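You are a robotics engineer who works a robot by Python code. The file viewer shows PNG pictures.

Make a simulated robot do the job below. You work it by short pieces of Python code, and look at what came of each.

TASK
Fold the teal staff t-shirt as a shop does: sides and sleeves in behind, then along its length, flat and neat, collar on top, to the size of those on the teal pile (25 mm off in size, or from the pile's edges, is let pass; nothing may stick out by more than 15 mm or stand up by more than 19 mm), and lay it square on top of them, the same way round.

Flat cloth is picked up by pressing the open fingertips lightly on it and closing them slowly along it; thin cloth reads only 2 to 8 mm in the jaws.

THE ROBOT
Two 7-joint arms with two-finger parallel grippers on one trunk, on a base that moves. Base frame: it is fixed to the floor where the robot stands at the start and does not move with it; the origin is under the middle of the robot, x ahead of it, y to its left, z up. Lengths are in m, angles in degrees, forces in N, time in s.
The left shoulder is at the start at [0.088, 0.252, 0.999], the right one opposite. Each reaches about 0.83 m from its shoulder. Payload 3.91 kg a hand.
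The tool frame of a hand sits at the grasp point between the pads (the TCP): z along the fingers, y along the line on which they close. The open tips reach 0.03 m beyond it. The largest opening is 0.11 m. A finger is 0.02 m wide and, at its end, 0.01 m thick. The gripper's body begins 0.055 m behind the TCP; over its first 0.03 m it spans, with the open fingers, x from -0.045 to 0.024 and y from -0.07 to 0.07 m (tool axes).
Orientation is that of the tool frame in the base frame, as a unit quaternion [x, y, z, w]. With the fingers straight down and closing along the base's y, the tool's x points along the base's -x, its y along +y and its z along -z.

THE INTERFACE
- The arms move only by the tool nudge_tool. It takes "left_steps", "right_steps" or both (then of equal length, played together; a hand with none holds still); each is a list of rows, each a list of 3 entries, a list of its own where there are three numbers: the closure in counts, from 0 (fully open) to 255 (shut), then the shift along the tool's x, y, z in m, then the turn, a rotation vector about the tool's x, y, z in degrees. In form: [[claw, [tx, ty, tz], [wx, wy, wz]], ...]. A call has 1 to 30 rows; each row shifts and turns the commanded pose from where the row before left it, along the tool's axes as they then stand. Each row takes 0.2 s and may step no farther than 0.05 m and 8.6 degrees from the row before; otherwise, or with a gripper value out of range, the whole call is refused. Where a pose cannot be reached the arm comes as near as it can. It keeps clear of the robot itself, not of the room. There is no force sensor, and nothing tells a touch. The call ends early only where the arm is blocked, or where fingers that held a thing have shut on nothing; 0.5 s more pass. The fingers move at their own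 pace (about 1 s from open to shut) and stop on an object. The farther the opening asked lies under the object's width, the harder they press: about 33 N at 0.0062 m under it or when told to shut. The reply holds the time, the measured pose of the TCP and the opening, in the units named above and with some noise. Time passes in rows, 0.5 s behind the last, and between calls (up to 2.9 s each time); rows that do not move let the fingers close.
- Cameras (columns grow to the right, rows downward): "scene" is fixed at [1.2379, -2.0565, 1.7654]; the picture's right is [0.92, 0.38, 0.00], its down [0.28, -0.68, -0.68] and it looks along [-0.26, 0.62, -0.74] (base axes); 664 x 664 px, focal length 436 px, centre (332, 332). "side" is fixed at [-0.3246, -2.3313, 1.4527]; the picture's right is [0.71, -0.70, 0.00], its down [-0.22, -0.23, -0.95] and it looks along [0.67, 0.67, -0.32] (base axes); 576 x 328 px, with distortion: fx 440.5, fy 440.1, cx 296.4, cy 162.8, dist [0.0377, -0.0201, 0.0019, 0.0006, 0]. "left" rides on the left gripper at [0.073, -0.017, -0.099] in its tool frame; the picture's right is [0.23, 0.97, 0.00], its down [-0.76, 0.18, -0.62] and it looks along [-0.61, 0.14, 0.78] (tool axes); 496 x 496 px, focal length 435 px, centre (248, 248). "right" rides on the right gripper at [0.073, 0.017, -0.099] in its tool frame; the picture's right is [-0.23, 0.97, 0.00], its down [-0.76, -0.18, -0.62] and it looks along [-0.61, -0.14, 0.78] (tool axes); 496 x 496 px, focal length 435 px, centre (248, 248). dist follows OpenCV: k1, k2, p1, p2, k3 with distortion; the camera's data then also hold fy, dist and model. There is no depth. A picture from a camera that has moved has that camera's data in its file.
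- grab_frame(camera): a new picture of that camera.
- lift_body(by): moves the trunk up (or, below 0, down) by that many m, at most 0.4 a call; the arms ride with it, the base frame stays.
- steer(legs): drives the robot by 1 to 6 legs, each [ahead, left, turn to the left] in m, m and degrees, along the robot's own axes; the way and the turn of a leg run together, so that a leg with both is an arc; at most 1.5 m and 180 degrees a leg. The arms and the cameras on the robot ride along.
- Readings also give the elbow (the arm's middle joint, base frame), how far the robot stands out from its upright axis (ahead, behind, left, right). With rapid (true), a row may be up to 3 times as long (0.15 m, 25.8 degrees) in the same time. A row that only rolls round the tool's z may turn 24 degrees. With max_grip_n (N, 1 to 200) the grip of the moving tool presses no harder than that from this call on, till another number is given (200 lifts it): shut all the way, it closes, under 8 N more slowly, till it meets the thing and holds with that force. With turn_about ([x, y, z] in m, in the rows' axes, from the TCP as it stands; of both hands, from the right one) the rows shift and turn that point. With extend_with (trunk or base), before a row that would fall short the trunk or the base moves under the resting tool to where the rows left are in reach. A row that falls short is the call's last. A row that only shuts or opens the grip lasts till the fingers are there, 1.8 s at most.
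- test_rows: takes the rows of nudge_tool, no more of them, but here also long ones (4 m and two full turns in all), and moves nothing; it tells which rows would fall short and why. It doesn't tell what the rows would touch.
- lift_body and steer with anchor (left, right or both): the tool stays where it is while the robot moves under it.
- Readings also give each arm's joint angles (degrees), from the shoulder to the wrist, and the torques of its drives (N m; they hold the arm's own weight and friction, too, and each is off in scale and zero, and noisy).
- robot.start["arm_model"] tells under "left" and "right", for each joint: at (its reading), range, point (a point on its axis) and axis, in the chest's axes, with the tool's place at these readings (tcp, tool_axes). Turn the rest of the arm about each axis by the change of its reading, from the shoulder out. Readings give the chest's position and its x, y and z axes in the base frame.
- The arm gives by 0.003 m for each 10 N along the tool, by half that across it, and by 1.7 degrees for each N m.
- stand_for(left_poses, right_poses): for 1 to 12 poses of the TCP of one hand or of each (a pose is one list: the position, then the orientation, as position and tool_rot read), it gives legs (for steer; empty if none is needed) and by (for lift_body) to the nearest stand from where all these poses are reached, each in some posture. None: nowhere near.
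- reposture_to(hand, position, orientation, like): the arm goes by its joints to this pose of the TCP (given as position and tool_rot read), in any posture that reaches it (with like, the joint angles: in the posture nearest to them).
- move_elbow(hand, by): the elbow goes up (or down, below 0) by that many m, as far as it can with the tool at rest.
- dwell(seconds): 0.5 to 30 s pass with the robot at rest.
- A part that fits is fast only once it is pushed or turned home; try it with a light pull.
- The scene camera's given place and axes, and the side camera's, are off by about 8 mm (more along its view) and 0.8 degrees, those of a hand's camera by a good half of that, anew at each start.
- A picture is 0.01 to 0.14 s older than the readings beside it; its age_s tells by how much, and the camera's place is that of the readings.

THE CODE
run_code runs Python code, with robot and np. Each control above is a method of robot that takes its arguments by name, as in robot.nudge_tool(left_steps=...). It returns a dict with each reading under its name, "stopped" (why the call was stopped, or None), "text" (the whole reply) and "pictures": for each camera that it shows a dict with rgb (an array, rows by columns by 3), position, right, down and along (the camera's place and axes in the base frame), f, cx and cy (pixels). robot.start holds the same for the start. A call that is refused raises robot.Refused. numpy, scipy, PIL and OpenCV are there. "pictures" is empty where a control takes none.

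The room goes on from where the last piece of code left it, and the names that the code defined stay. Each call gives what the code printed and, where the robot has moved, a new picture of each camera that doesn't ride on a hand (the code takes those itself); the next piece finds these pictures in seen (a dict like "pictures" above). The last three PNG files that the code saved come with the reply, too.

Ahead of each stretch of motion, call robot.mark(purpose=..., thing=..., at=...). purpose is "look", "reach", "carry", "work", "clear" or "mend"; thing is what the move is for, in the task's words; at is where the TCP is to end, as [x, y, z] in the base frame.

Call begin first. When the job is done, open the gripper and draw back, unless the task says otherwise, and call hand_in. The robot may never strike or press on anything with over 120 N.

Request:
begin()

```text
The code runs in /workdir/runs/start0.
time_s: 0.0
left_position: [0.5233, 0.0562, 1.1315]
left_tool_rot: [-0.001, 1.0, -0.003, 0.002]
left_grip_width: 0.11
left_joint angles: [163.1, 10.8, -91.4, 63.8, -58.2, 109.8, -121.5]
left_joint torques: [17.66, 1.36, 5.95, -4.24, 0.35, -0.03, 0.14]
left_elbow: [0.3529, 0.2849, 1.1999]
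right_position: [0.3866, -0.3461, 1.1395]
right_tool_rot: [0.002, 1.0, 0.004, 0.003]
right_grip_width: 0.11
right_joint angles: [32.2, 132.2, 35.2, 100.8, 138.7, -103.4, 32.6]
right_joint torques: [7.65, 8.37, 6.56, -4.31, -0.06, -0.03, -0.02]
right_elbow: [0.1271, -0.4869, 1.233]
trunk travel left (down, up): [-0.258, 0.256]
robot x, y, heading: [0.002, 0.0018, -0.1]
stands out: [0.57, 0.32, 0.35, 0.57]
chest position: [0.0716, -0.0, 1.0106]
chest axes: [[0.8111, 0.0, -0.5849], [0.0, 1.0, 0.0], [0.5849, 0.0, 0.8111]]
at 0 s; pictures: scene, side
```

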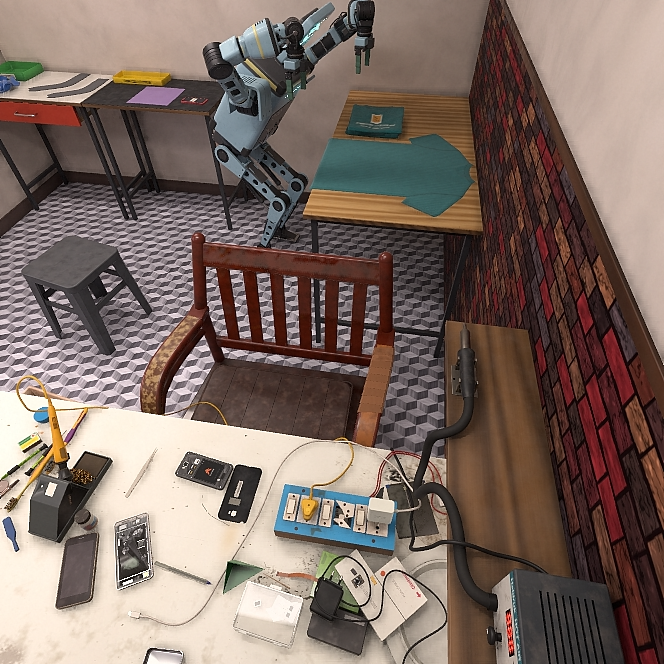

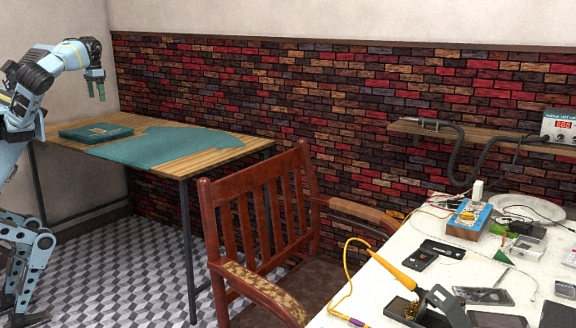

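```python
import numpy as np, cv2
from PIL import Image
print(robot.start.keys())
print(robot.start['arm_model'])
P={}
for c in ['scene','side','left','right']:
    r=robot.grab_frame(camera=c)
    P[c]=r['pictures'][c]
    print(c,{k:v for k,v in P[c].items() if k!='rgb'})
im=Image.fromarray(P['scene']['rgb']).crop((290,70,500,250)).resize((1260,1080),Image.LANCZOS); im.save('a.png')
Image.fromarray(P['left']['rgb']).resize((992,992),Image.LANCZOS).save('b.png')
Image.fromarray(P['right']['rgb']).resize((992,992),Image.LANCZOS).save('c.png')
```

```text
dict_keys(['stopped', 'text', 'time_s', 'left_position', 'left_tool_rot', 'left_grip_width', 'left_joint angles', 'left_joint torques', 'left_elbow', 'right_position', 'right_tool_rot', 'right_grip_width', 'right_joint angles', 'right_joint torques', 'right_elbow', 'trunk travel left (down, up)', 'robot x, y, heading', 'stands out', 'chest position', 'chest axes', 'pictures', 'arm_model'])
{'left': {'at': [163.13, 10.81, -91.44, 63.82, -58.19, 109.84, -121.55], 'range': [[-66.0, 170.0], [-23.0, 147.0], [-147.0, 147.0], [2.0, 144.0], [-164.0, 164.0], [-115.0, 115.0], [-172.0, 172.0]], 'point': [[0.02, 0.182, 0.0], [0.02, 0.252, 0.0], [0.0485, 0.2707, 0.0938], [0.1172, 0.285, 0.318], [0.1431, 0.2245, 0.397], [0.1841, 0.0577, 0.5159], [0.2164, 0.0573, 0.4714]], 'axis': [[0.0, -1.0, 0.0], [-0.957, 0.0, 0.2901], [-0.285, -0.1876, -0.94], [0.9553, 0.0246, -0.2945], [-0.1961, 0.7985, -0.5692], [0.6916, 0.5241, 0.4971], [-0.5874, 0.0076, 0.8093]], 'slides': [False, False, False, False, False, False, False], 'tcp': [0.2957, 0.0563, 0.3621], 'tool_axes': [[-0.8093, -0.001, -0.5874], [0.0036, 1.0, -0.0067], [0.5874, -0.0076, -0.8093]]}, 'right': {'at': [32.19, 132.19, 35.16, 100.81, 138.74, -103.45, 32.58], 'range': [[-66.0, 170.0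], [-23.0, 147.0], [-147.0, 147.0], [2.0, 144.0], [-164.0, 164.0], [-115.0, 115.0], [-172.0, 172.0]], 'point': [[0.02, -0.182, 0.0], [0.02, -0.252, 0.0], [-0.0157, -0.326, 0.0567], [-0.0851, -0.487, 0.213], [-0.0416, -0.4556, 0.3007], [0.0678, -0.3473, 0.4419], [0.1003, -0.3469, 0.3975]], 'axis': [[0.0, -1.0, 0.0], [-0.8463, 0.0, -0.5327], [-0.3578, -0.7409, 0.5684], [-0.81, 0.5491, 0.2059], [0.5235, 0.5188, 0.6759], [0.4346, -0.8449, 0.3119], [0.591, 0.0062, -0.8067]], 'slides': [False, False, False, False, False, False, False], 'tcp': [0.1801, -0.3461, 0.2886], 'tool_axes': [[-0.8067, 0.0042, -0.591], [-0.0003, 1.0, 0.0075], [0.591, 0.0062, -0.8067]]}}
scene {'position': array([ 1.2379, -2.0565,  1.7654]), 'right': array([0.9233, 0.384 , 0.    ]), 'down': array([ 0.2829, -0.6803, -0.6761]), 'along': array([-0.2596,  0.6243, -0.7368]), 'f': 436.1, 'cx': 332.0, 'cy': 332.0, 'age_s': 0.099}
side {'position': array([-0.3246, -2.3313,  1.4527]), 'right': array([ 0.7107, -0.7035,  0.    ]), 'down': array([-0.2228, -0.2251, -0.9485]), 'along': array([ 0.6673,  0.6741, -0.3167]), 'f': 440.5, 'cx': 296.4, 'cy': 162.8, 'fy': 440.1, 'dist': array([ 0.0377, -0.0201,  0.0019,  0.0006,  0.    ]), 'model': 'radial', 'age_s': 0.093}
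left {'position': array([0.4493, 0.0388, 1.2303]), 'right': array([-0.2277,  0.9737, -0.0074]), 'down': array([0.7598, 0.1824, 0.624 ]), 'along': array([ 0.609 ,  0.1365, -0.7813]), 'f': 435.0, 'cx': 248.0, 'cy': 248.0, 'age_s': 0.086}
right {'position': array([ 0.3121, -0.3287,  1.2373]), 'right': array([0.2319, 0.9727, 0.0084]), 'down': array([ 0.7563, -0.1857,  0.6273]), 'along': array([ 0.6117, -0.1392, -0.7787]), 'f': 435.0, 'cx': 248.0, 'cy': 248.0, 'age_s': 0.093}
at 0 s; pictures: a.png, b.png, c.png
```

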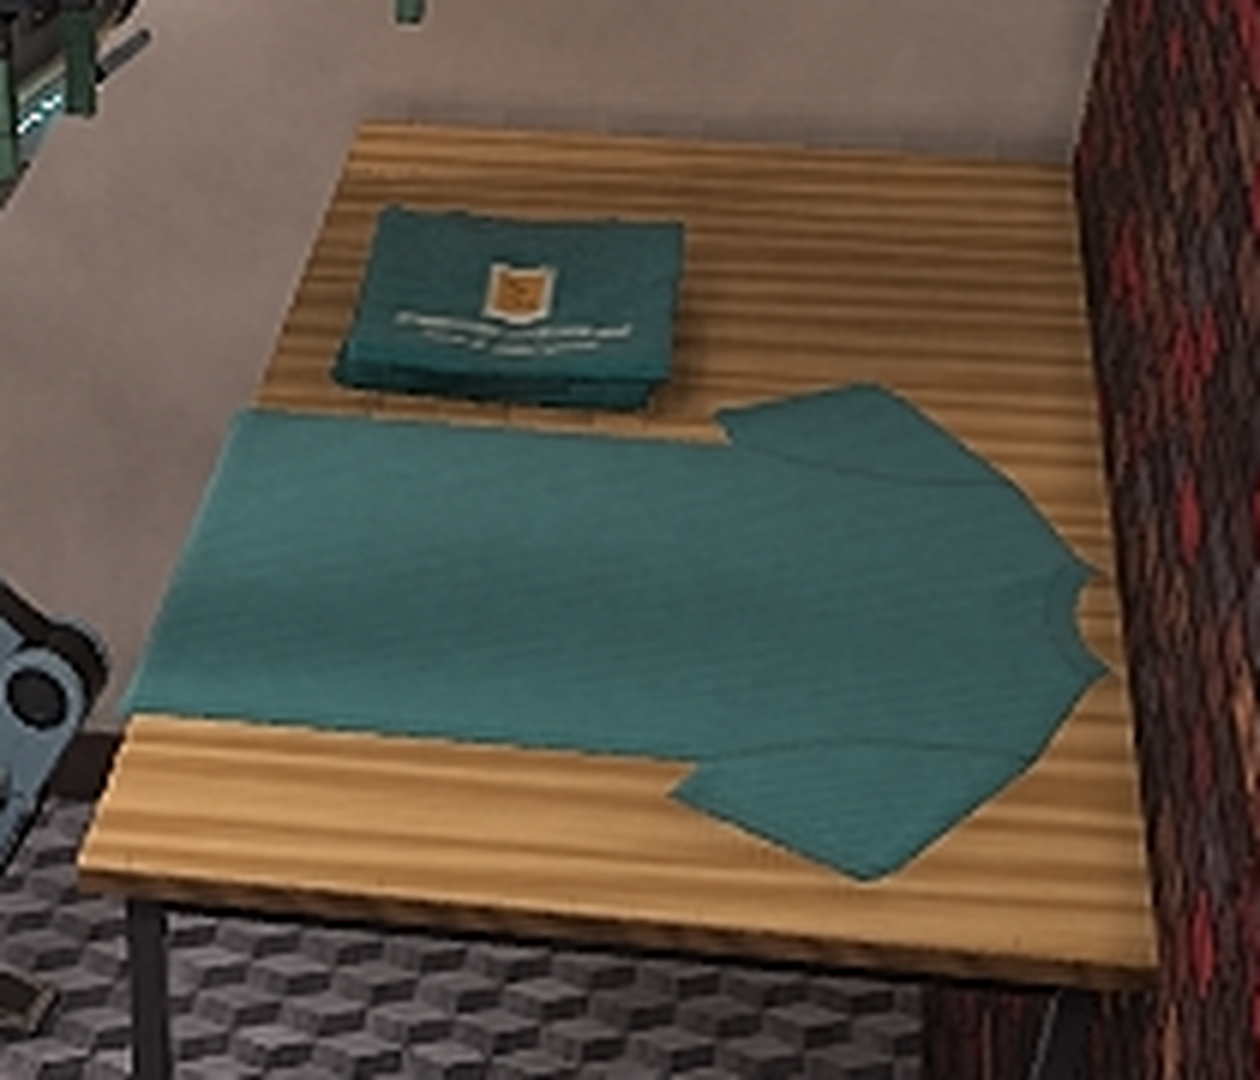

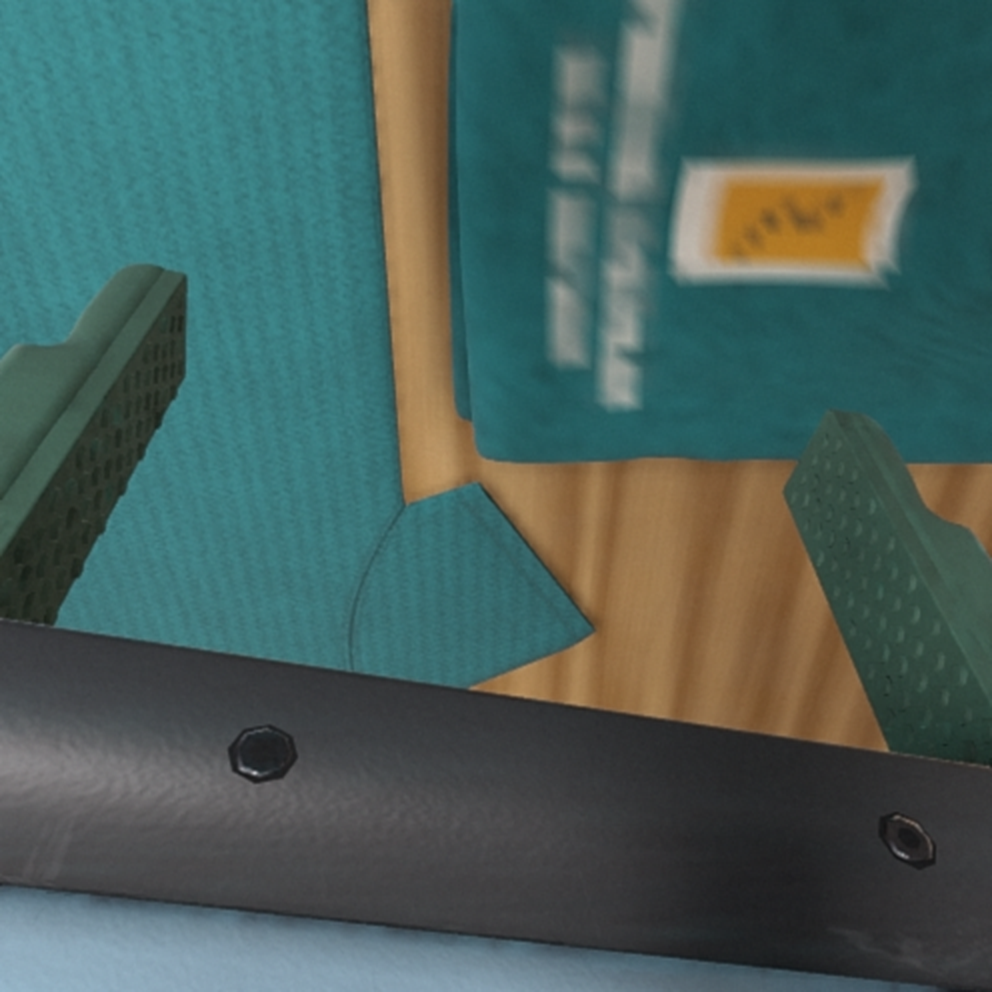

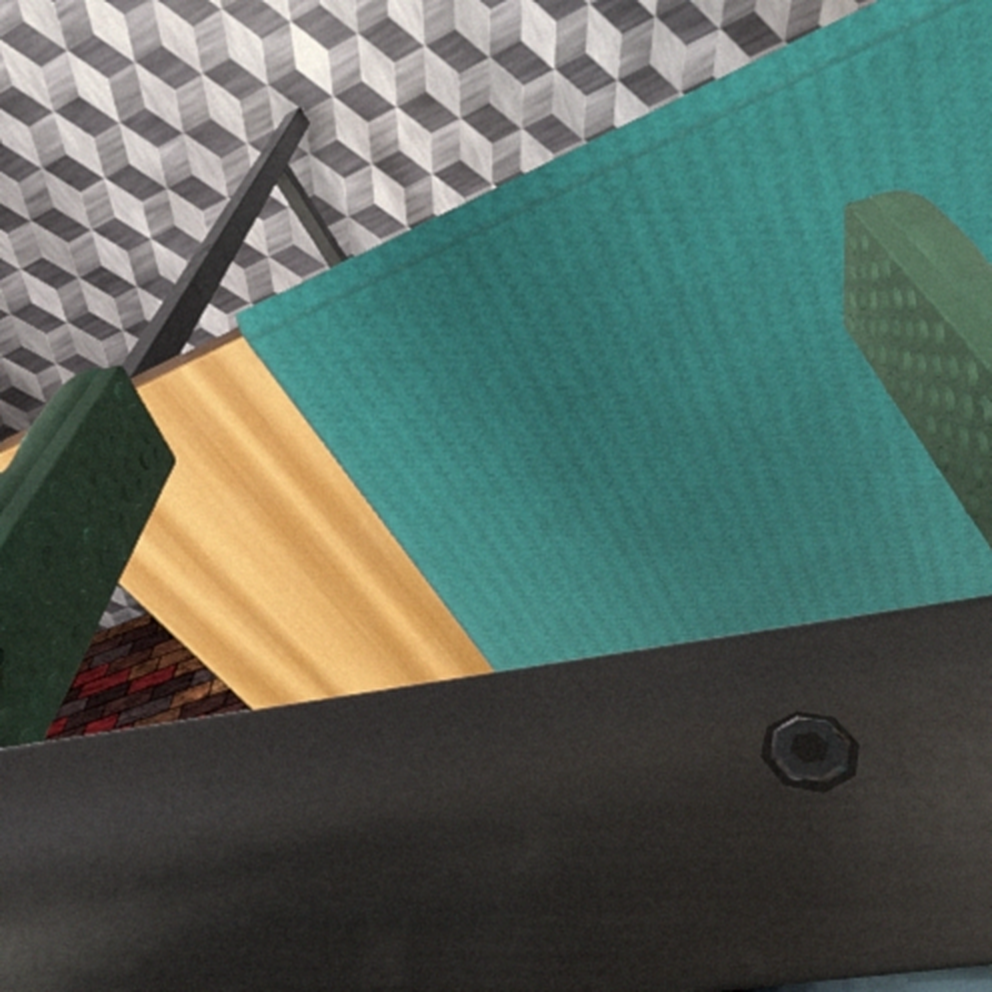

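```python
def ray(p,u,v):
    fy=p.get('fy',p['f'])
    if 'dist' in p:
        K=np.array([[p['f'],0,p['cx']],[0,fy,p['cy']],[0,0,1.]])
        x,y=cv2.undistortPoints(np.array([[[u,v]]],float),K,np.array(p['dist']))[0,0]
    else:
        x=(u-p['cx'])/p['f']; y=(v-p['cy'])/fy
    d=np.array(p['along'])+x*np.array(p['right'])+y*np.array(p['down'])
    return np.array(p['position']),d/np.linalg.norm(d)
def onz(p,u,v,z):
    o,d=ray(p,u,v); return o+d*(z-o[2])/d[2]
def proj(p,X):
    X=np.atleast_2d(X)-np.array(p['position'])
    z=X@p['along']; x=X@p['right']/z; y=X@p['down']/z
    if 'dist' in p:
        k1,k2,p1,p2,k3=p['dist']; r2=x*x+y*y
        s=1+k1*r2+k2*r2*r2+k3*r2**3
        x,y=x*s+2*p1*x*y+p2*(r2+2*x*x), y*s+p1*(r2+2*y*y)+2*p2*x*y
    return np.stack([p['cx']+p['f']*x,p['cy']+p.get('fy',p['f'])*y],1)
def tri(obs):
    A=np.zeros((3,3));b=np.zeros(3)
    rs=[ray(*o) for o in obs]
    for o,d in rs:
        M=np.eye(3)-np.outer(d,d);A+=M;b+=M@o
    X=np.linalg.solve(A,b)
    return X,[np.linalg.norm(np.cross(X-o,d)) for o,d in rs]
def crop(p,box,s,name):
    Image.fromarray(p['rgb']).crop(box).resize(((box[2]-box[0])*s,(box[3]-box[1])*s),Image.BICUBIC).save(name)
crop(P['side'],(20,95,290,195),5,'a.png')
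S=lambda x,y:(290+x/6,70+y/6)
print(tri([(P['scene'],*S(868,381)),(P['left'],595/2,631/2)]))
print(tri([(P['scene'],*S(715,413)),(P['left'],480/2,483/2)]))
print(tri([(P['scene'],*S(730,443)),(P['left'],406/2,504/2)]))
print(tri([(P['scene'],*S(133,715)),(P['right'],243/2,337/2)]))
```

```text
(array([0.86282094, 0.20087283, 0.82241939]), [np.float64(0.0028326528413835966), np.float64(0.0028326528413840247)])
(array([0.75952355, 0.09782616, 0.81909032]), [np.float64(0.0024936974158984953), np.float64(0.0024936974158983097)])
(array([0.78564128, 0.05688309, 0.81668183]), [np.float64(0.004300897600911678), np.float64(0.004300897600911606)])
(array([ 0.50604869, -0.51493328,  0.80811927]), [np.float64(0.0006401301565352502), np.float64(0.0006401301565353403)])
at 0 s; pictures: a.png
```

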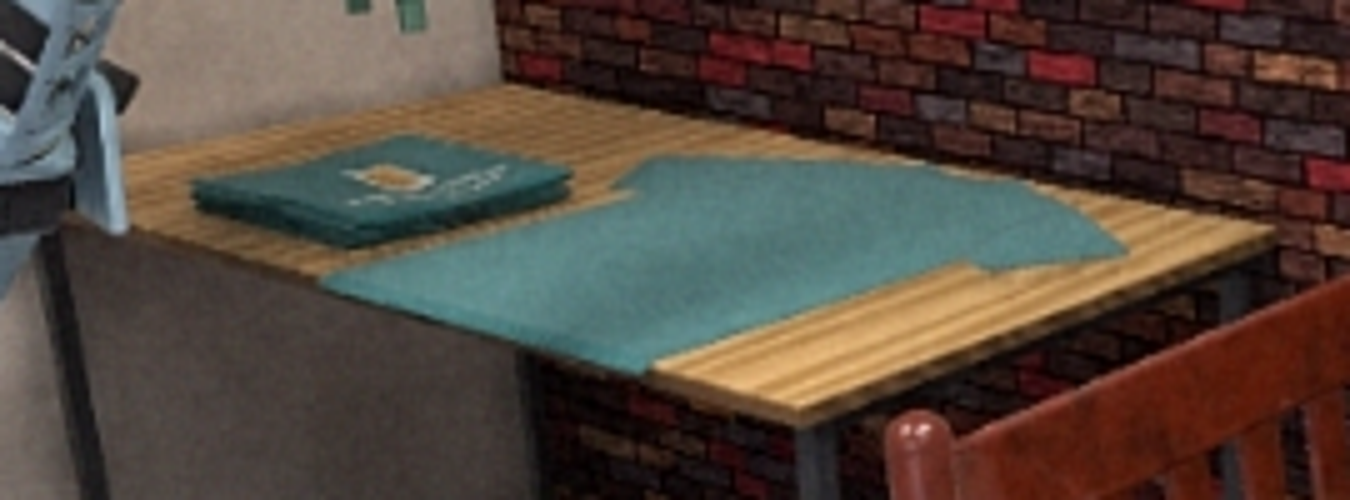

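```python
D=lambda x,y:(20+x/5,95+y/5)
pts={'T_nr':[(P['scene'],*S(79,863)),(P['side'],*D(801,409))],
'T_fr':[(P['scene'],*S(1158,968)),(P['side'],*D(1277,229))],
'T_fl':[(P['scene'],*S(1073,163)),(P['side'],*D(511,85))],
'slvR':[(P['scene'],*S(869,882)),(P['side'],*D(1130,252))],
'slvR2':[(P['scene'],*S(669,795)),(P['side'],*D(992,271))],
'hemR':[(P['scene'],*S(133,715)),(P['side'],*D(655,368))],
'slvL':[(P['scene'],*S(868,381)),(P['side'],*D(655,157))],
'pile1':[(P['scene'],*S(384,208)),(P['side'],*D(191,181))],
'pile2':[(P['scene'],*S(685,224)),(P['side'],*D(412,135))],
'pile3':[(P['scene'],*S(670,378)),(P['side'],*D(570,168))],
'pile4':[(P['scene'],*S(345,359)),(P['side'],*D(358,222))],
}
for k,v in pts.items():
    X,e=tri(v);print(k,X.round(3),np.round(e,3), onz(*v[0],0.81).round(3))
def top(p,z,x0=0.2,x1=1.4,y0=-0.8,y1=0.7,res=0.0015):
    xs=np.arange(x1,x0,-res); ys=np.arange(y1,y0,-res)
    X,Y=np.meshgrid(xs,ys,indexing='ij')
    uv=proj(p,np.stack([X.ravel(),Y.ravel(),np.full(X.size,z)],1)).reshape(*X.shape,2).astype(np.float32)
    im=cv2.remap(p['rgb'],uv[...,0],uv[...,1],cv2.INTER_CUBIC)
    return im
im=top(P['scene'],0.81)
Image.fromarray(im).save('a.png')
```

```text
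T_nr [ 0.562 -0.724  0.811] [0.011 0.011] [ 0.552 -0.705  0.81 ]
T_fr [ 1.233 -0.583  0.813] [0.015 0.015] [ 1.229 -0.552  0.81 ]
T_fl [0.941 0.674 0.832] [0.017 0.017] [0.925 0.792 0.81 ]
slvR [ 1.045 -0.563  0.819] [0.012 0.012] [ 1.039 -0.527  0.81 ]
slvR2 [ 0.9   -0.521  0.822] [0.014 0.014] [ 0.888 -0.475  0.81 ]
hemR [ 0.521 -0.548  0.815] [0.012 0.012] [ 0.507 -0.518  0.81 ]
slvL [0.875 0.134 0.832] [0.015 0.015] [0.857 0.224 0.81 ]
pile1 [0.404 0.257 0.862] [0.012 0.012] [0.342 0.425 0.81 ]
pile2 [0.664 0.313 0.864] [0.015 0.015] [0.617 0.497 0.81 ]
pile3 [0.731 0.043 0.854] [0.009 0.009] [0.7   0.166 0.81 ]
pile4 [ 0.474 -0.02   0.852] [0.008 0.008] [0.43  0.095 0.81 ]
at 0 s; pictures: a.png
```

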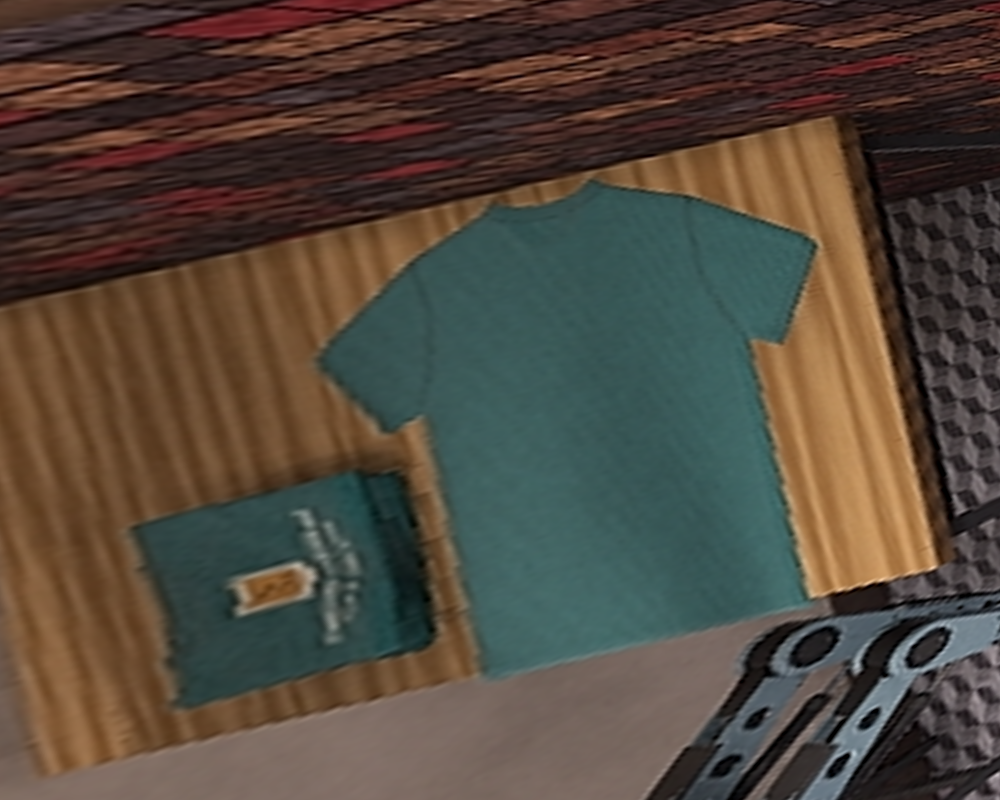

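```python
def grab(c,n=4):
    acc=None
    for i in range(n):
        p=robot.grab_frame(camera=c)['pictures'][c]
        acc=p['rgb'].astype(float) if acc is None else acc+p['rgb']
    p=dict(p);p['rgb']=(acc/n).round().astype(np.uint8);return p
for c in P: P[c]=grab(c,6)
from scipy.spatial.transform import Rotation as Rot
from PIL import ImageDraw
def cropm(p,box,s,name,marks=()):
    im=Image.fromarray(p['rgb']).crop(box).resize(((box[2]-box[0])*s,(box[3]-box[1])*s),Image.BICUBIC)
    d=ImageDraw.Draw(im)
    for X in marks:
        u,v=proj(p,X)[0];u=(u-box[0])*s;v=(v-box[1])*s
        d.ellipse([u-3,v-3,u+3,v+3],fill=(255,0,0))
    if name: im.save(name)
    return im
st=robot.start
tips=[]
for h in ['left','right']:
    R=Rot.from_quat(st[h+'_tool_rot']).as_matrix();t=np.array(st[h+'_position'])
    for s in (1,-1): tips.append(t+R@np.array([0,s*0.06,0.03]))
print(np.round(tips,3))
cropm(P['scene'],(270,0,390,120),9,'a.png',tips)
cropm(P['side'],(0,20,130,140),9,'b.png',tips)
cropm(P['scene'],(335,95,415,150),14,'c.png')
```

```text
[[ 0.523  0.116  1.101]
 [ 0.524 -0.004  1.102]
 [ 0.387 -0.286  1.11 ]
 [ 0.387 -0.406  1.109]]
at 0 s; pictures: a.png, b.png, c.png
```

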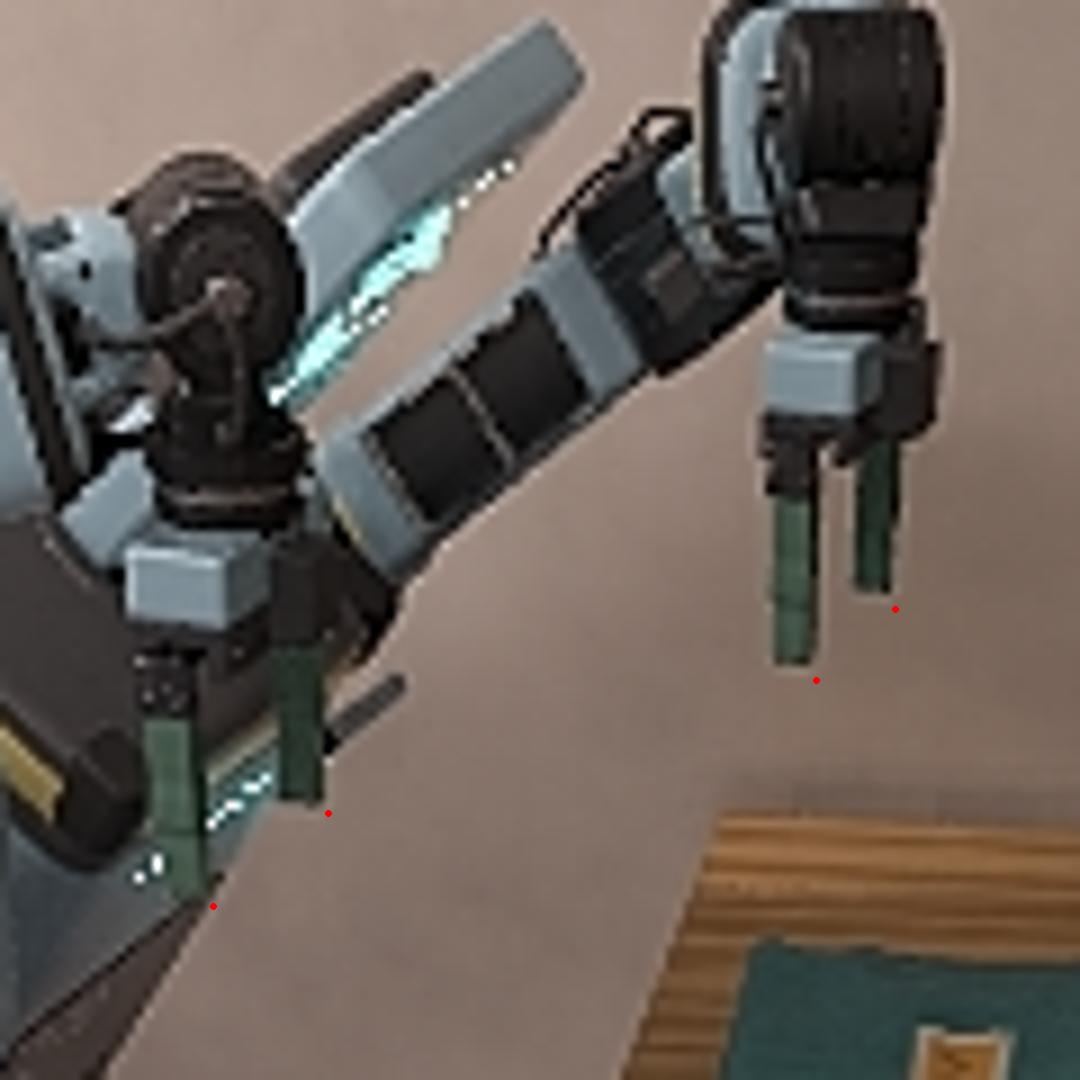

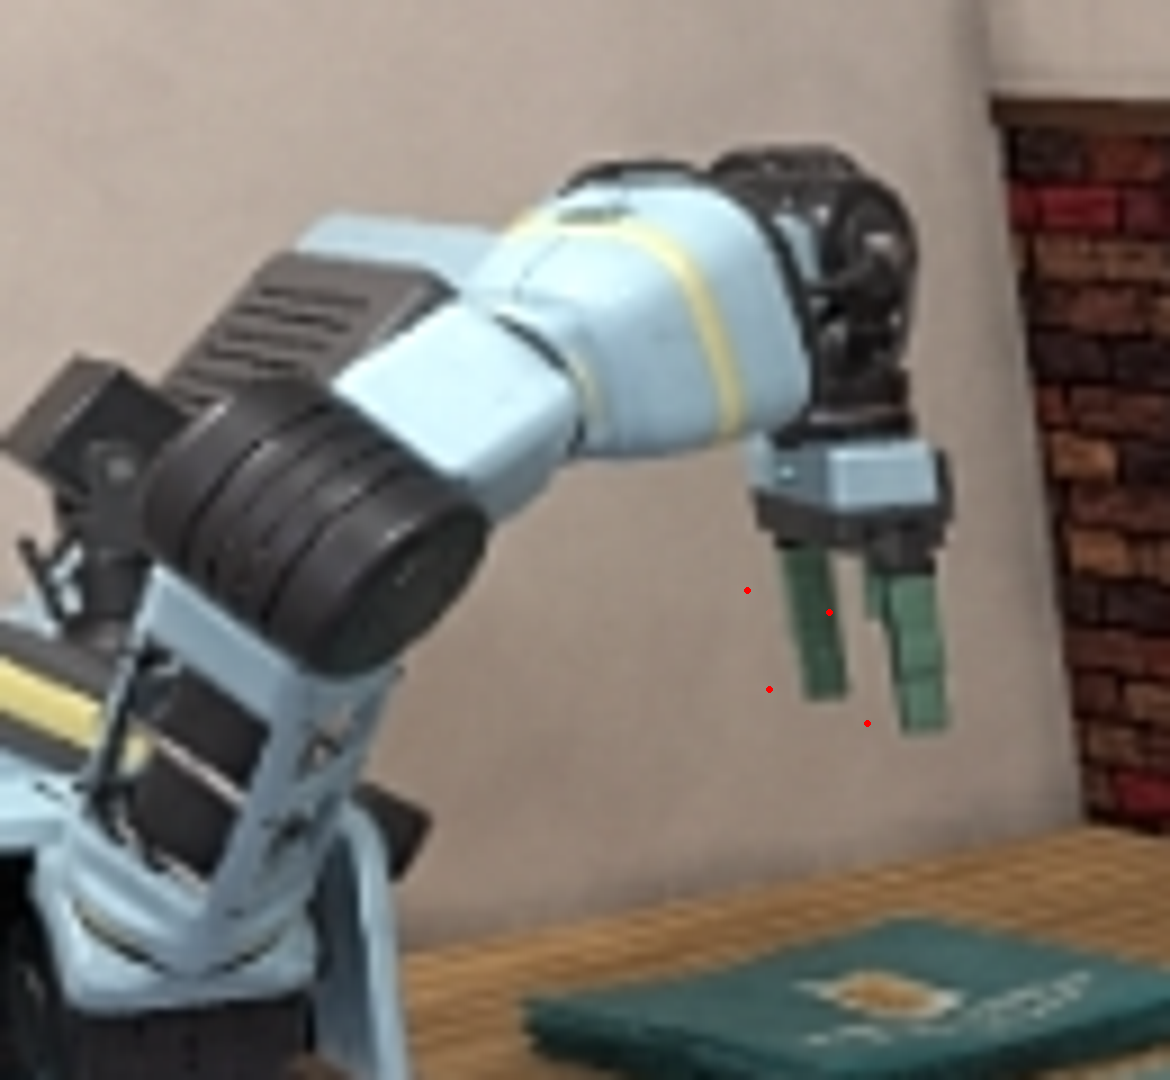

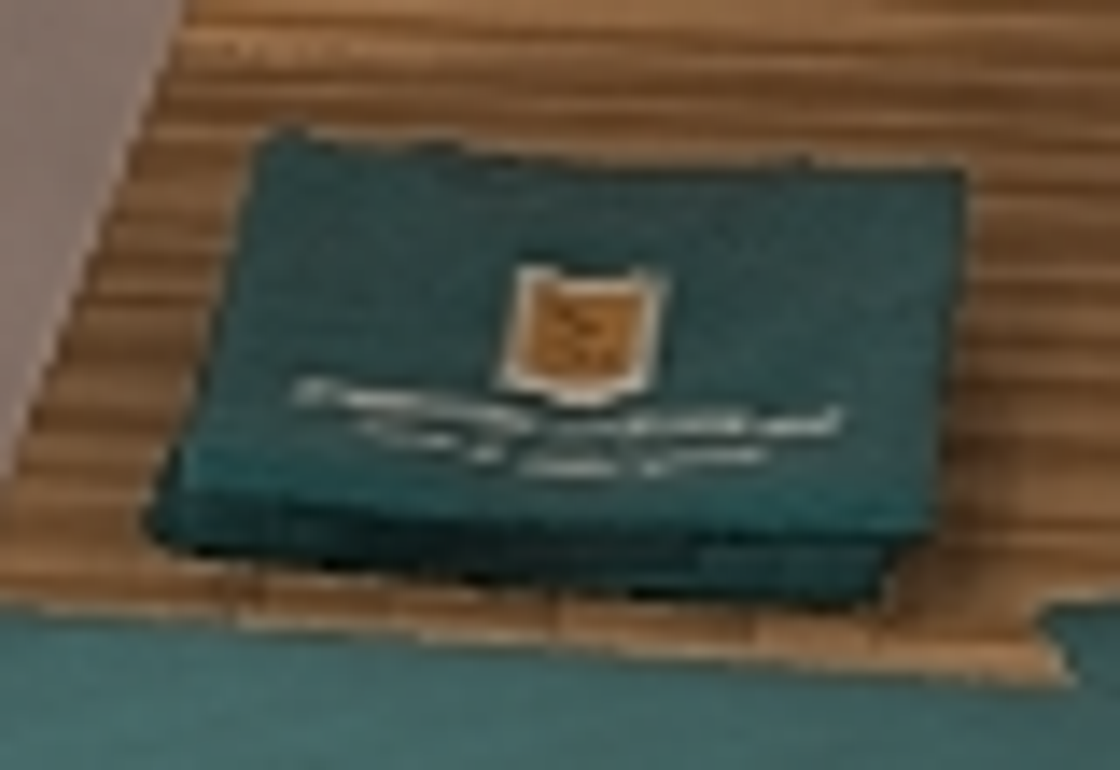

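```python
from scipy.optimize import least_squares
def corr(p,c):
    # c: 3 rot (camera axes, rad) + 3 trans (camera axes)
    M=np.stack([p['right'],p['down'],p['along']],1)
    U,_,Vt=np.linalg.svd(M);M=U@Vt
    M2=M@Rot.from_rotvec(c[:3]).as_matrix()
    q=dict(p);q['right'],q['down'],q['along']=M2.T;q['position']=np.array(p['position'])+M@c[3:];return q
A=lambda x,y:(270+x/9,y/9); B=lambda x,y:(x/9,20+y/9); Cc=lambda x,y:(335+x/14,95+y/14); H=lambda x,y:(x/2,y/2)
known=[('scene',A(873,590),tips[0]),('scene',A(794,660),tips[1]),('scene',A(300,799),tips[2]),('scene',A(186,893),tips[3]),
('side',B(827,697),tips[2]),('side',B(923,730),tips[3]),('side',B(889,620),tips[1])]
feat={'T_nr':(0,[('scene',S(79,863)),('side',D(801,409))]),
'T_fr':(0,[('scene',S(1158,968)),('side',D(1277,229))]),
'T_fl':(0,[('scene',S(1073,163)),('side',D(511,85))]),
'T_nl':(0,[('scene',S(361,122))]),
'slvR':(1,[('scene',S(869,882)),('side',D(1130,252))]),
'slvR2':(1,[('scene',S(669,795)),('side',D(992,271))]),
'pitR':(1,[('scene',S(697,764)),('side',D(968,263))]),
'edgeR':(1,[('scene',S(133,715)),('side',D(655,368)),('right',H(243,337))]),
'slvL':(1,[('scene',S(868,381)),('side',D(655,157)),('left',H(595,631))]),
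'slvL2':(1,[('scene',S(715,413)),('side',D(610,187)),('left',H(480,483))]),
'pitL':(1,[('scene',S(730,443)),('left',H(406,504))]),
'hemL':(1,[('scene',S(236,409)),('side',D(320,281))]),
'neckL':(1,[('scene',S(1098,574))]),'neckR':(1,[('scene',S(1113,671))]),
'shL':(1,[('scene',S(1018,483))]),'shR':(1,[('scene',S(1038,760))]),
'pile1':(2,[('scene',Cc(262,135)),('side',D(191,181))]),
'pile2':(2,[('scene',Cc(968,172)),('side',D(412,135))]),
'pile3':(2,[('scene',Cc(935,535)),('side',D(570,172)),('left',H(478,458))]),
'pile4':(2,[('scene',Cc(182,480)),('side',D(358,226))]),
'crest1':(2,[('scene',Cc(517,265)),('left',H(915,158))]),
'crest2':(2,[('scene',Cc(668,272)),('left',H(897,276))]),
'crest3':(2,[('scene',Cc(497,385)),('left',H(683,160))]),
'crest4':(2,[('scene',Cc(652,390)),('left',H(672,279))]),
}
cams=['scene','side','left','right'];names=list(feat)
def unpack(x):
    C={c:x[6*i:6*i+6] for i,c in enumerate(cams)}
    zt,zp=x[24:26]
    X={n:np.array([*x[26+2*i:28+2*i],[zt,zt+0.002,zp][feat[n][0]]]) for i,n in enumerate(names)}
    return C,zt,zp,X
def res(x):
    C,zt,zp,X=unpack(x);Q={c:corr(P[c],C[c]) for c in cams};r=[]
    for c in cams:
        k=1 if c in('scene','side') else 0.6
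        r+=list(C[c][:3]/np.radians(0.55*k))+list(C[c][3:]/np.array([.005,.005,.009])/k)
    for c,uv,Xk in known: r+=list((proj(Q[c],Xk)[0]-uv)/0.7)
    for n in names:
        for c,uv in feat[n][1]:
            s=0.5 if c in('scene','side') else 1.5
            if feat[n][0]==2: s*=2
            r+=list((proj(Q[c],X[n])[0]-uv)/s)
    a=X['T_fr']-X['T_nr'];b=X['T_nl']-X['T_nr']
    r+=[a@b/np.linalg.norm(b)/0.002]+list((X['T_nr']+a+b-X['T_fl'])[:2]/0.003)
    return np.array(r)
x0=np.r_[np.zeros(24),0.81,0.85,np.concatenate([onz(P['scene'],*feat[n][1][0][1],0.81)[:2] for n in names])]
sol=least_squares(res,x0,loss='soft_l1',x_scale=0.01)
CAL,zt,zp,X=unpack(sol.x)
cov=np.linalg.inv(sol.jac.T@sol.jac)
print('cost',sol.cost,'zt',zt,'zp',zp,np.sqrt(np.diag(cov))[24:30])
for c in cams: print(c,np.degrees(CAL[c][:3]).round(2),CAL[c][3:].round(4))
b=X['T_nl']-X['T_nr'];ev=b/np.linalg.norm(b);eu=np.array([ev[1],-ev[0],0]);print('ang',np.degrees(np.arctan2(eu[1],eu[0])))
for n in names: print(n,X[n].round(3),round((X[n]-X['T_nr'])@eu,3),round(X[n]@ev,3))
print(X['T_nr']@eu)
```

```text
cost 14.60732892495917 zt 0.8021066639153793 zp 0.835798208668898 [0.00208583 0.00284996 0.00250698 0.00338103 0.00384709 0.00446498]
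scene [-0.31  0.15  0.41] [-0.0005 -0.0024 -0.004 ]
side [ 0.01 -0.64 -0.35] [-0.     -0.0072  0.0005]
left [0.23 0.05 0.01] [ 0.0006 -0.0012  0.0009]
right [-0.27  0.03 -0.06] [0.0002 0.0026 0.0013]
ang 12.552492662924635
T_nr [ 0.557 -0.701  0.802] 0.0 -0.806
T_fr [ 1.238 -0.55   0.802] 0.698 -0.806
T_fl [0.945 0.771 0.802] 0.699 0.548
T_nl [0.263 0.619 0.802] -0.0 0.548
slvR [ 1.048 -0.528  0.804] 0.517 -0.743
slvR2 [ 0.9   -0.481  0.804] 0.383 -0.665
pitR [ 0.905 -0.434  0.804] 0.398 -0.62
edgeR [ 0.515 -0.518  0.804] -0.001 -0.618
slvL [0.878 0.209 0.804] 0.511 0.013
slvL2 [0.77  0.102 0.804] 0.383 -0.068
pitL [0.796 0.059 0.804] 0.399 -0.115
hemL [ 0.397 -0.038  0.804] -0.012 -0.123
neckL [ 1.114 -0.055  0.804] 0.684 -0.296
neckR [ 1.149 -0.197  0.804] 0.688 -0.442
shL [1.028 0.072 0.804] 0.628 -0.153
shR [ 1.122 -0.339  0.804] 0.631 -0.575
pile1 [0.393 0.329 0.836] 0.064 0.236
pile2 [0.66  0.394 0.836] 0.338 0.241
pile3 [0.728 0.092 0.836] 0.34 -0.068
pile4 [0.467 0.032 0.836] 0.072 -0.07
crest1 [0.525 0.244 0.836] 0.174 0.124
crest2 [0.577 0.264 0.836] 0.23 0.132
crest3 [0.55  0.145 0.836] 0.177 0.022
crest4 [0.604 0.16  0.836] 0.233 0.025
0.3911196117284078
at 0 s; pictures: none, as the robot has not moved
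```

```python
def cal(p,c): return corr(p,CAL[c])
Q={c:cal(P[c],c) for c in cams}
U0=X['T_nr']@eu; ZT=zt
def W(u,v,h=0): return (U0+u)*eu+v*ev+np.array([0,0,ZT+h])
def T(p): p=np.asarray(p); return np.array([p@eu-U0,p@ev,p[2]-ZT])
mk=[np.array([x,y,z]) for x in (-0.2,-0.1,0,0.1,0.2,0.3) for y in (-0.1,) for z in (0,0.4,0.8,1.0)]
cropm(Q['scene'],(180,0,400,270),4,'a.png',mk)
cropm(Q['side'],(0,20,200,328),4,'b.png',mk)
print(robot.start['text'])
```

```text
time_s: 0.0
left_position: [0.5233, 0.0562, 1.1315]
left_tool_rot: [-0.001, 1.0, -0.003, 0.002]
left_grip_width: 0.11
left_joint angles: [163.1, 10.8, -91.4, 63.8, -58.2, 109.8, -121.5]
left_joint torques: [17.66, 1.36, 5.95, -4.24, 0.35, -0.03, 0.14]
left_elbow: [0.3529, 0.2849, 1.1999]
right_position: [0.3866, -0.3461, 1.1395]
right_tool_rot: [0.002, 1.0, 0.004, 0.003]
right_grip_width: 0.11
right_joint angles: [32.2, 132.2, 35.2, 100.8, 138.7, -103.4, 32.6]
right_joint torques: [7.65, 8.37, 6.56, -4.31, -0.06, -0.03, -0.02]
right_elbow: [0.1271, -0.4869, 1.233]
trunk travel left (down, up): [-0.258, 0.256]
robot x, y, heading: [0.002, 0.0018, -0.1]
stands out: [0.57, 0.32, 0.35, 0.57]
chest position: [0.0716, -0.0, 1.0106]
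chest axes: [[0.8111, 0.0, -0.5849], [0.0, 1.0, 0.0], [0.5849, 0.0, 0.8111]]
at 0 s; pictures: a.png, b.png
```

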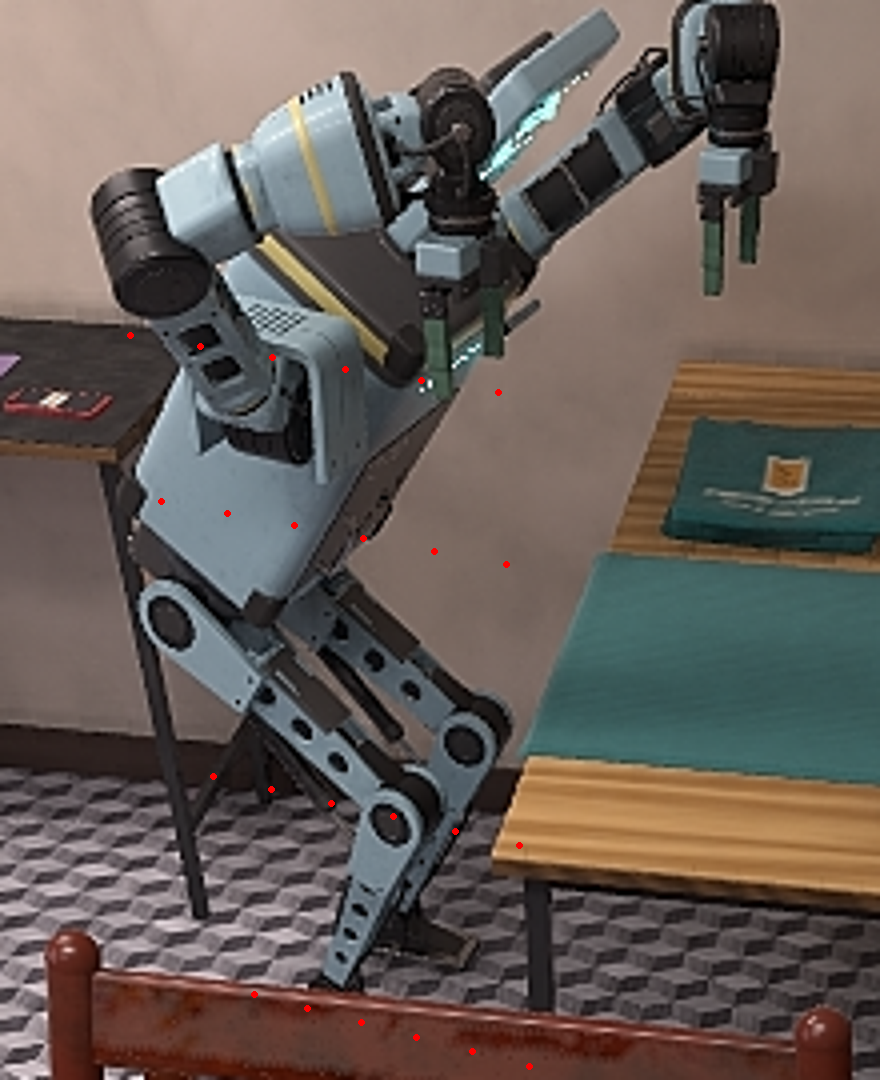

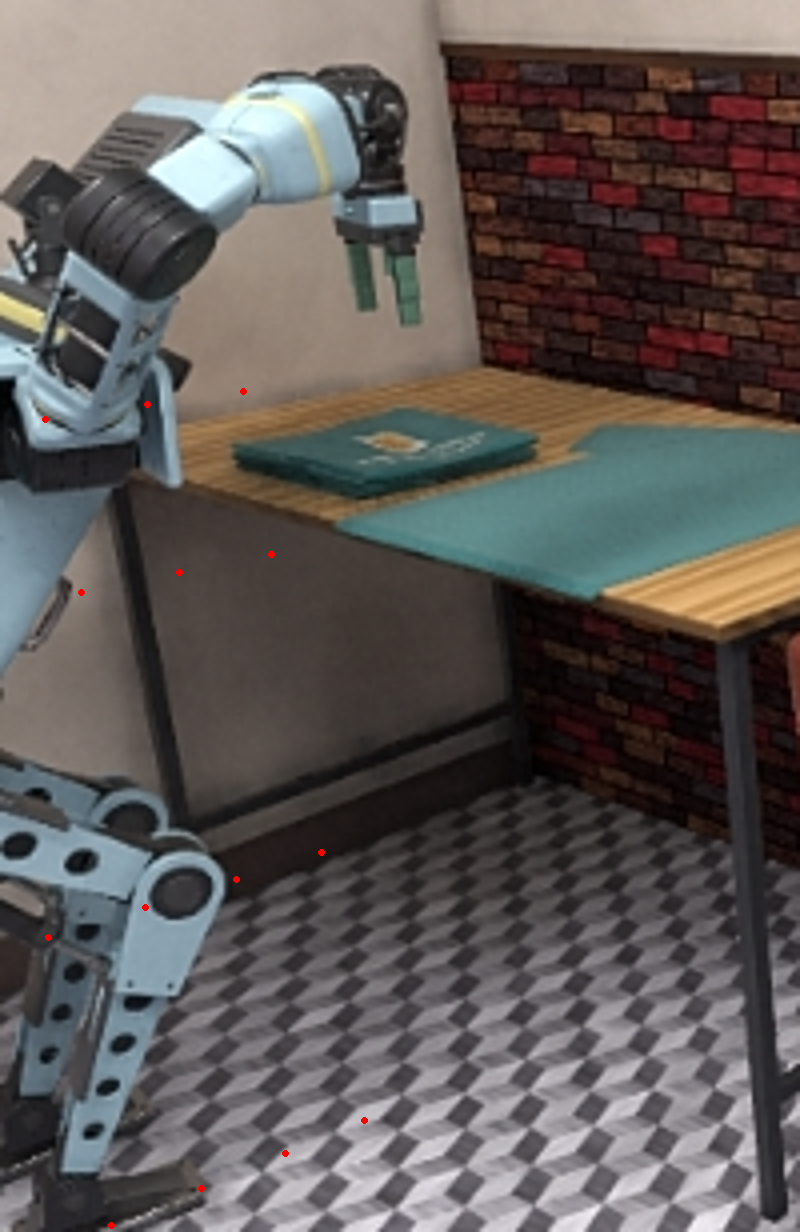

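```python
AM=robot.start['arm_model']
def ony(p,u,v,y):
    o,d=ray(p,u,v); return o+d*(y-o[1])/d[1]
Cp=np.array(st['chest position']);Ca=np.array(st['chest axes']).T
for nm,(x,y),yy in [('headtop',(615,25),0.1),('headtop',(615,25),0.0),('torso bottom',(270,615),-0.15),('hip',(172,622),-0.17),('chest',(405,380),-0.13),('knee',(390,822),-0.15),('handle',(375,530),-0.05),('shoulderplate',(322,482),-0.3)]:
    p=ony(Q['scene'],180+x/4,y/4,yy);print(nm,p.round(3),(Ca.T@(p-Cp)).round(3))
def skew(a): return np.array([[0,-a[2],a[1]],[a[2],0,-a[0]],[-a[1],a[0],0]])
class Arm:
    def __init__(s,h):
        m=AM[h];s.q0=np.radians(m['at']);s.lim=np.radians(m['range']);s.p=np.array(m['point']);s.a=np.array(m['axis']);s.a/=np.linalg.norm(s.a,axis=1)[:,None]
        s.t=np.array(m['tcp']);R=np.array(m['tool_axes']).T;U,_,V=np.linalg.svd(R);s.R=U@V
        s.K=[skew(a) for a in s.a];s.K2=[k@k for k in s.K]
    def fk(s,q):
        R=np.eye(3);t=np.zeros(3);ps=[];ax=[]
        for i in range(7):
            ps.append(R@s.p[i]+t);ax.append(R@s.a[i])
            d=q[i]-s.q0[i];Ri=np.eye(3)+np.sin(d)*s.K[i]+(1-np.cos(d))*s.K2[i]
            t=t+R@(s.p[i]-Ri@s.p[i]);R=R@Ri
        return R@s.t+t,R@s.R,np.array(ps),np.array(ax)
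ARM={h:Arm(h) for h in ('left','right')}
for h in ARM:
    t,R,ps,ax=ARM[h].fk(np.radians(st[h+'_joint angles']));print(Cp+Ca@t,(Ca@R).round(2),Cp+Ca@ps[3])
    t,R,ps,ax=ARM[h].fk(np.zeros(7));print(t.round(3),R.round(2),ps.round(3),ax.round(2))
def ori(yaw=0,roll=0,pitch=0):
    # fingers down, closing along table v; yaw about z; roll: wrist moves to +v ; pitch: wrist moves to -u
    Rt=np.stack([eu,ev,[0,0,1]],1)
    R0=np.diag([-1.,1,-1])
    return Rt@Rot.from_euler('z',yaw,degrees=True).as_matrix()@Rot.from_euler('x',-roll,degrees=True).as_matrix()@Rot.from_euler('y',-pitch,degrees=True).as_matrix()@R0
def pose(tip,R): return list(tip-0.03*R[:,2])+list(Rot.from_matrix(R).as_quat())
vc=-0.368
for far,near in (('left','right'),('right','left')):
  for pit in (0,25):
    d={far+'_poses':[pose(W(0.49,vc+0.30,0),ori(0,0,pit)),pose(W(0.49,vc+0.137,0.16),ori(0,-25,pit)),pose(W(0.49,vc-0.03,0.01),ori(0,-45,pit))],
       near+'_poses':[pose(W(0.03,vc+0.20,0),ori()),pose(W(0.03,vc+0.137,0.06),ori(0,-25)),pose(W(0.03,vc+0.07,0.01),ori(0,-45))]}
    print(far,pit,robot.stand_for(**d)['text'])
```

```text
headtop [0.365 0.1   1.317] [0.059 0.1   0.42 ]
headtop [0.405 0.    1.338] [0.079 0.    0.461]
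torso bottom [-0.025 -0.15   0.7  ] [ 0.104 -0.15  -0.309]
hip [-0.168 -0.17   0.673] [ 0.003 -0.17  -0.414]
chest [ 0.195 -0.13   1.01 ] [ 0.1   -0.13   0.071]
knee [ 0.123 -0.15   0.426] [ 0.384 -0.15  -0.444]
handle [ 0.089 -0.05   0.789] [ 0.144 -0.05  -0.17 ]
shoulderplate [ 0.17  -0.3    0.955] [ 0.113 -0.3    0.012]
[0.52333833 0.05605317 1.13131005] [[-1.   -0.    0.  ]
 [-0.    1.   -0.01]
 [-0.   -0.01 -1.  ]] [0.35275635 0.2849415  1.19986099]
[ 0.02   0.252 -0.83 ] [[-1. -0.  0.]
 [-0.  1.  0.]
 [-0.  0. -1.]] [[ 0.02   0.182  0.   ]
 [ 0.02   0.252  0.   ]
 [ 0.02   0.252 -0.1  ]
 [ 0.05   0.252 -0.333]
 [ 0.02   0.252 -0.431]
 [ 0.02   0.252 -0.64 ]
 [ 0.02   0.252 -0.695]] [[ 0. -1.  0.]
 [ 1.  0.  0.]
 [-0. -0.  1.]
 [ 0. -1. -0.]
 [-0. -0.  1.]
 [ 0. -1. -0.]
 [-0. -0.  1.]]
[ 0.38666287 -0.3459771   1.139603  ] [[-1.    0.    0.01]
 [ 0.    1.    0.01]
 [-0.01  0.01 -1.  ]] [ 0.12710954 -0.48694726  1.2332005 ]
[ 0.02  -0.252 -0.83 ] [[-1. -0. -0.]
 [-0.  1. -0.]
 [ 0. -0. -1.]] [[ 0.02  -0.182  0.   ]
 [ 0.02  -0.252  0.   ]
 [ 0.02  -0.252 -0.1  ]
 [ 0.05  -0.252 -0.333]
 [ 0.02  -0.252 -0.431]
 [ 0.02  -0.252 -0.64 ]
 [ 0.02  -0.252 -0.695]] [[ 0. -1.  0.]
 [-1.  0.  0.]
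 [-0. -0. -1.]
 [ 0. -1.  0.]
 [-0. -0. -1.]
 [ 0. -1.  0.]
 [-0. -0. -1.]]
left 0 legs: None
by: None
left 25 legs: None
by: None
right 0 legs: None
by: None
right 25 legs: None
by: None
at 0 s; pictures: scene, side
```

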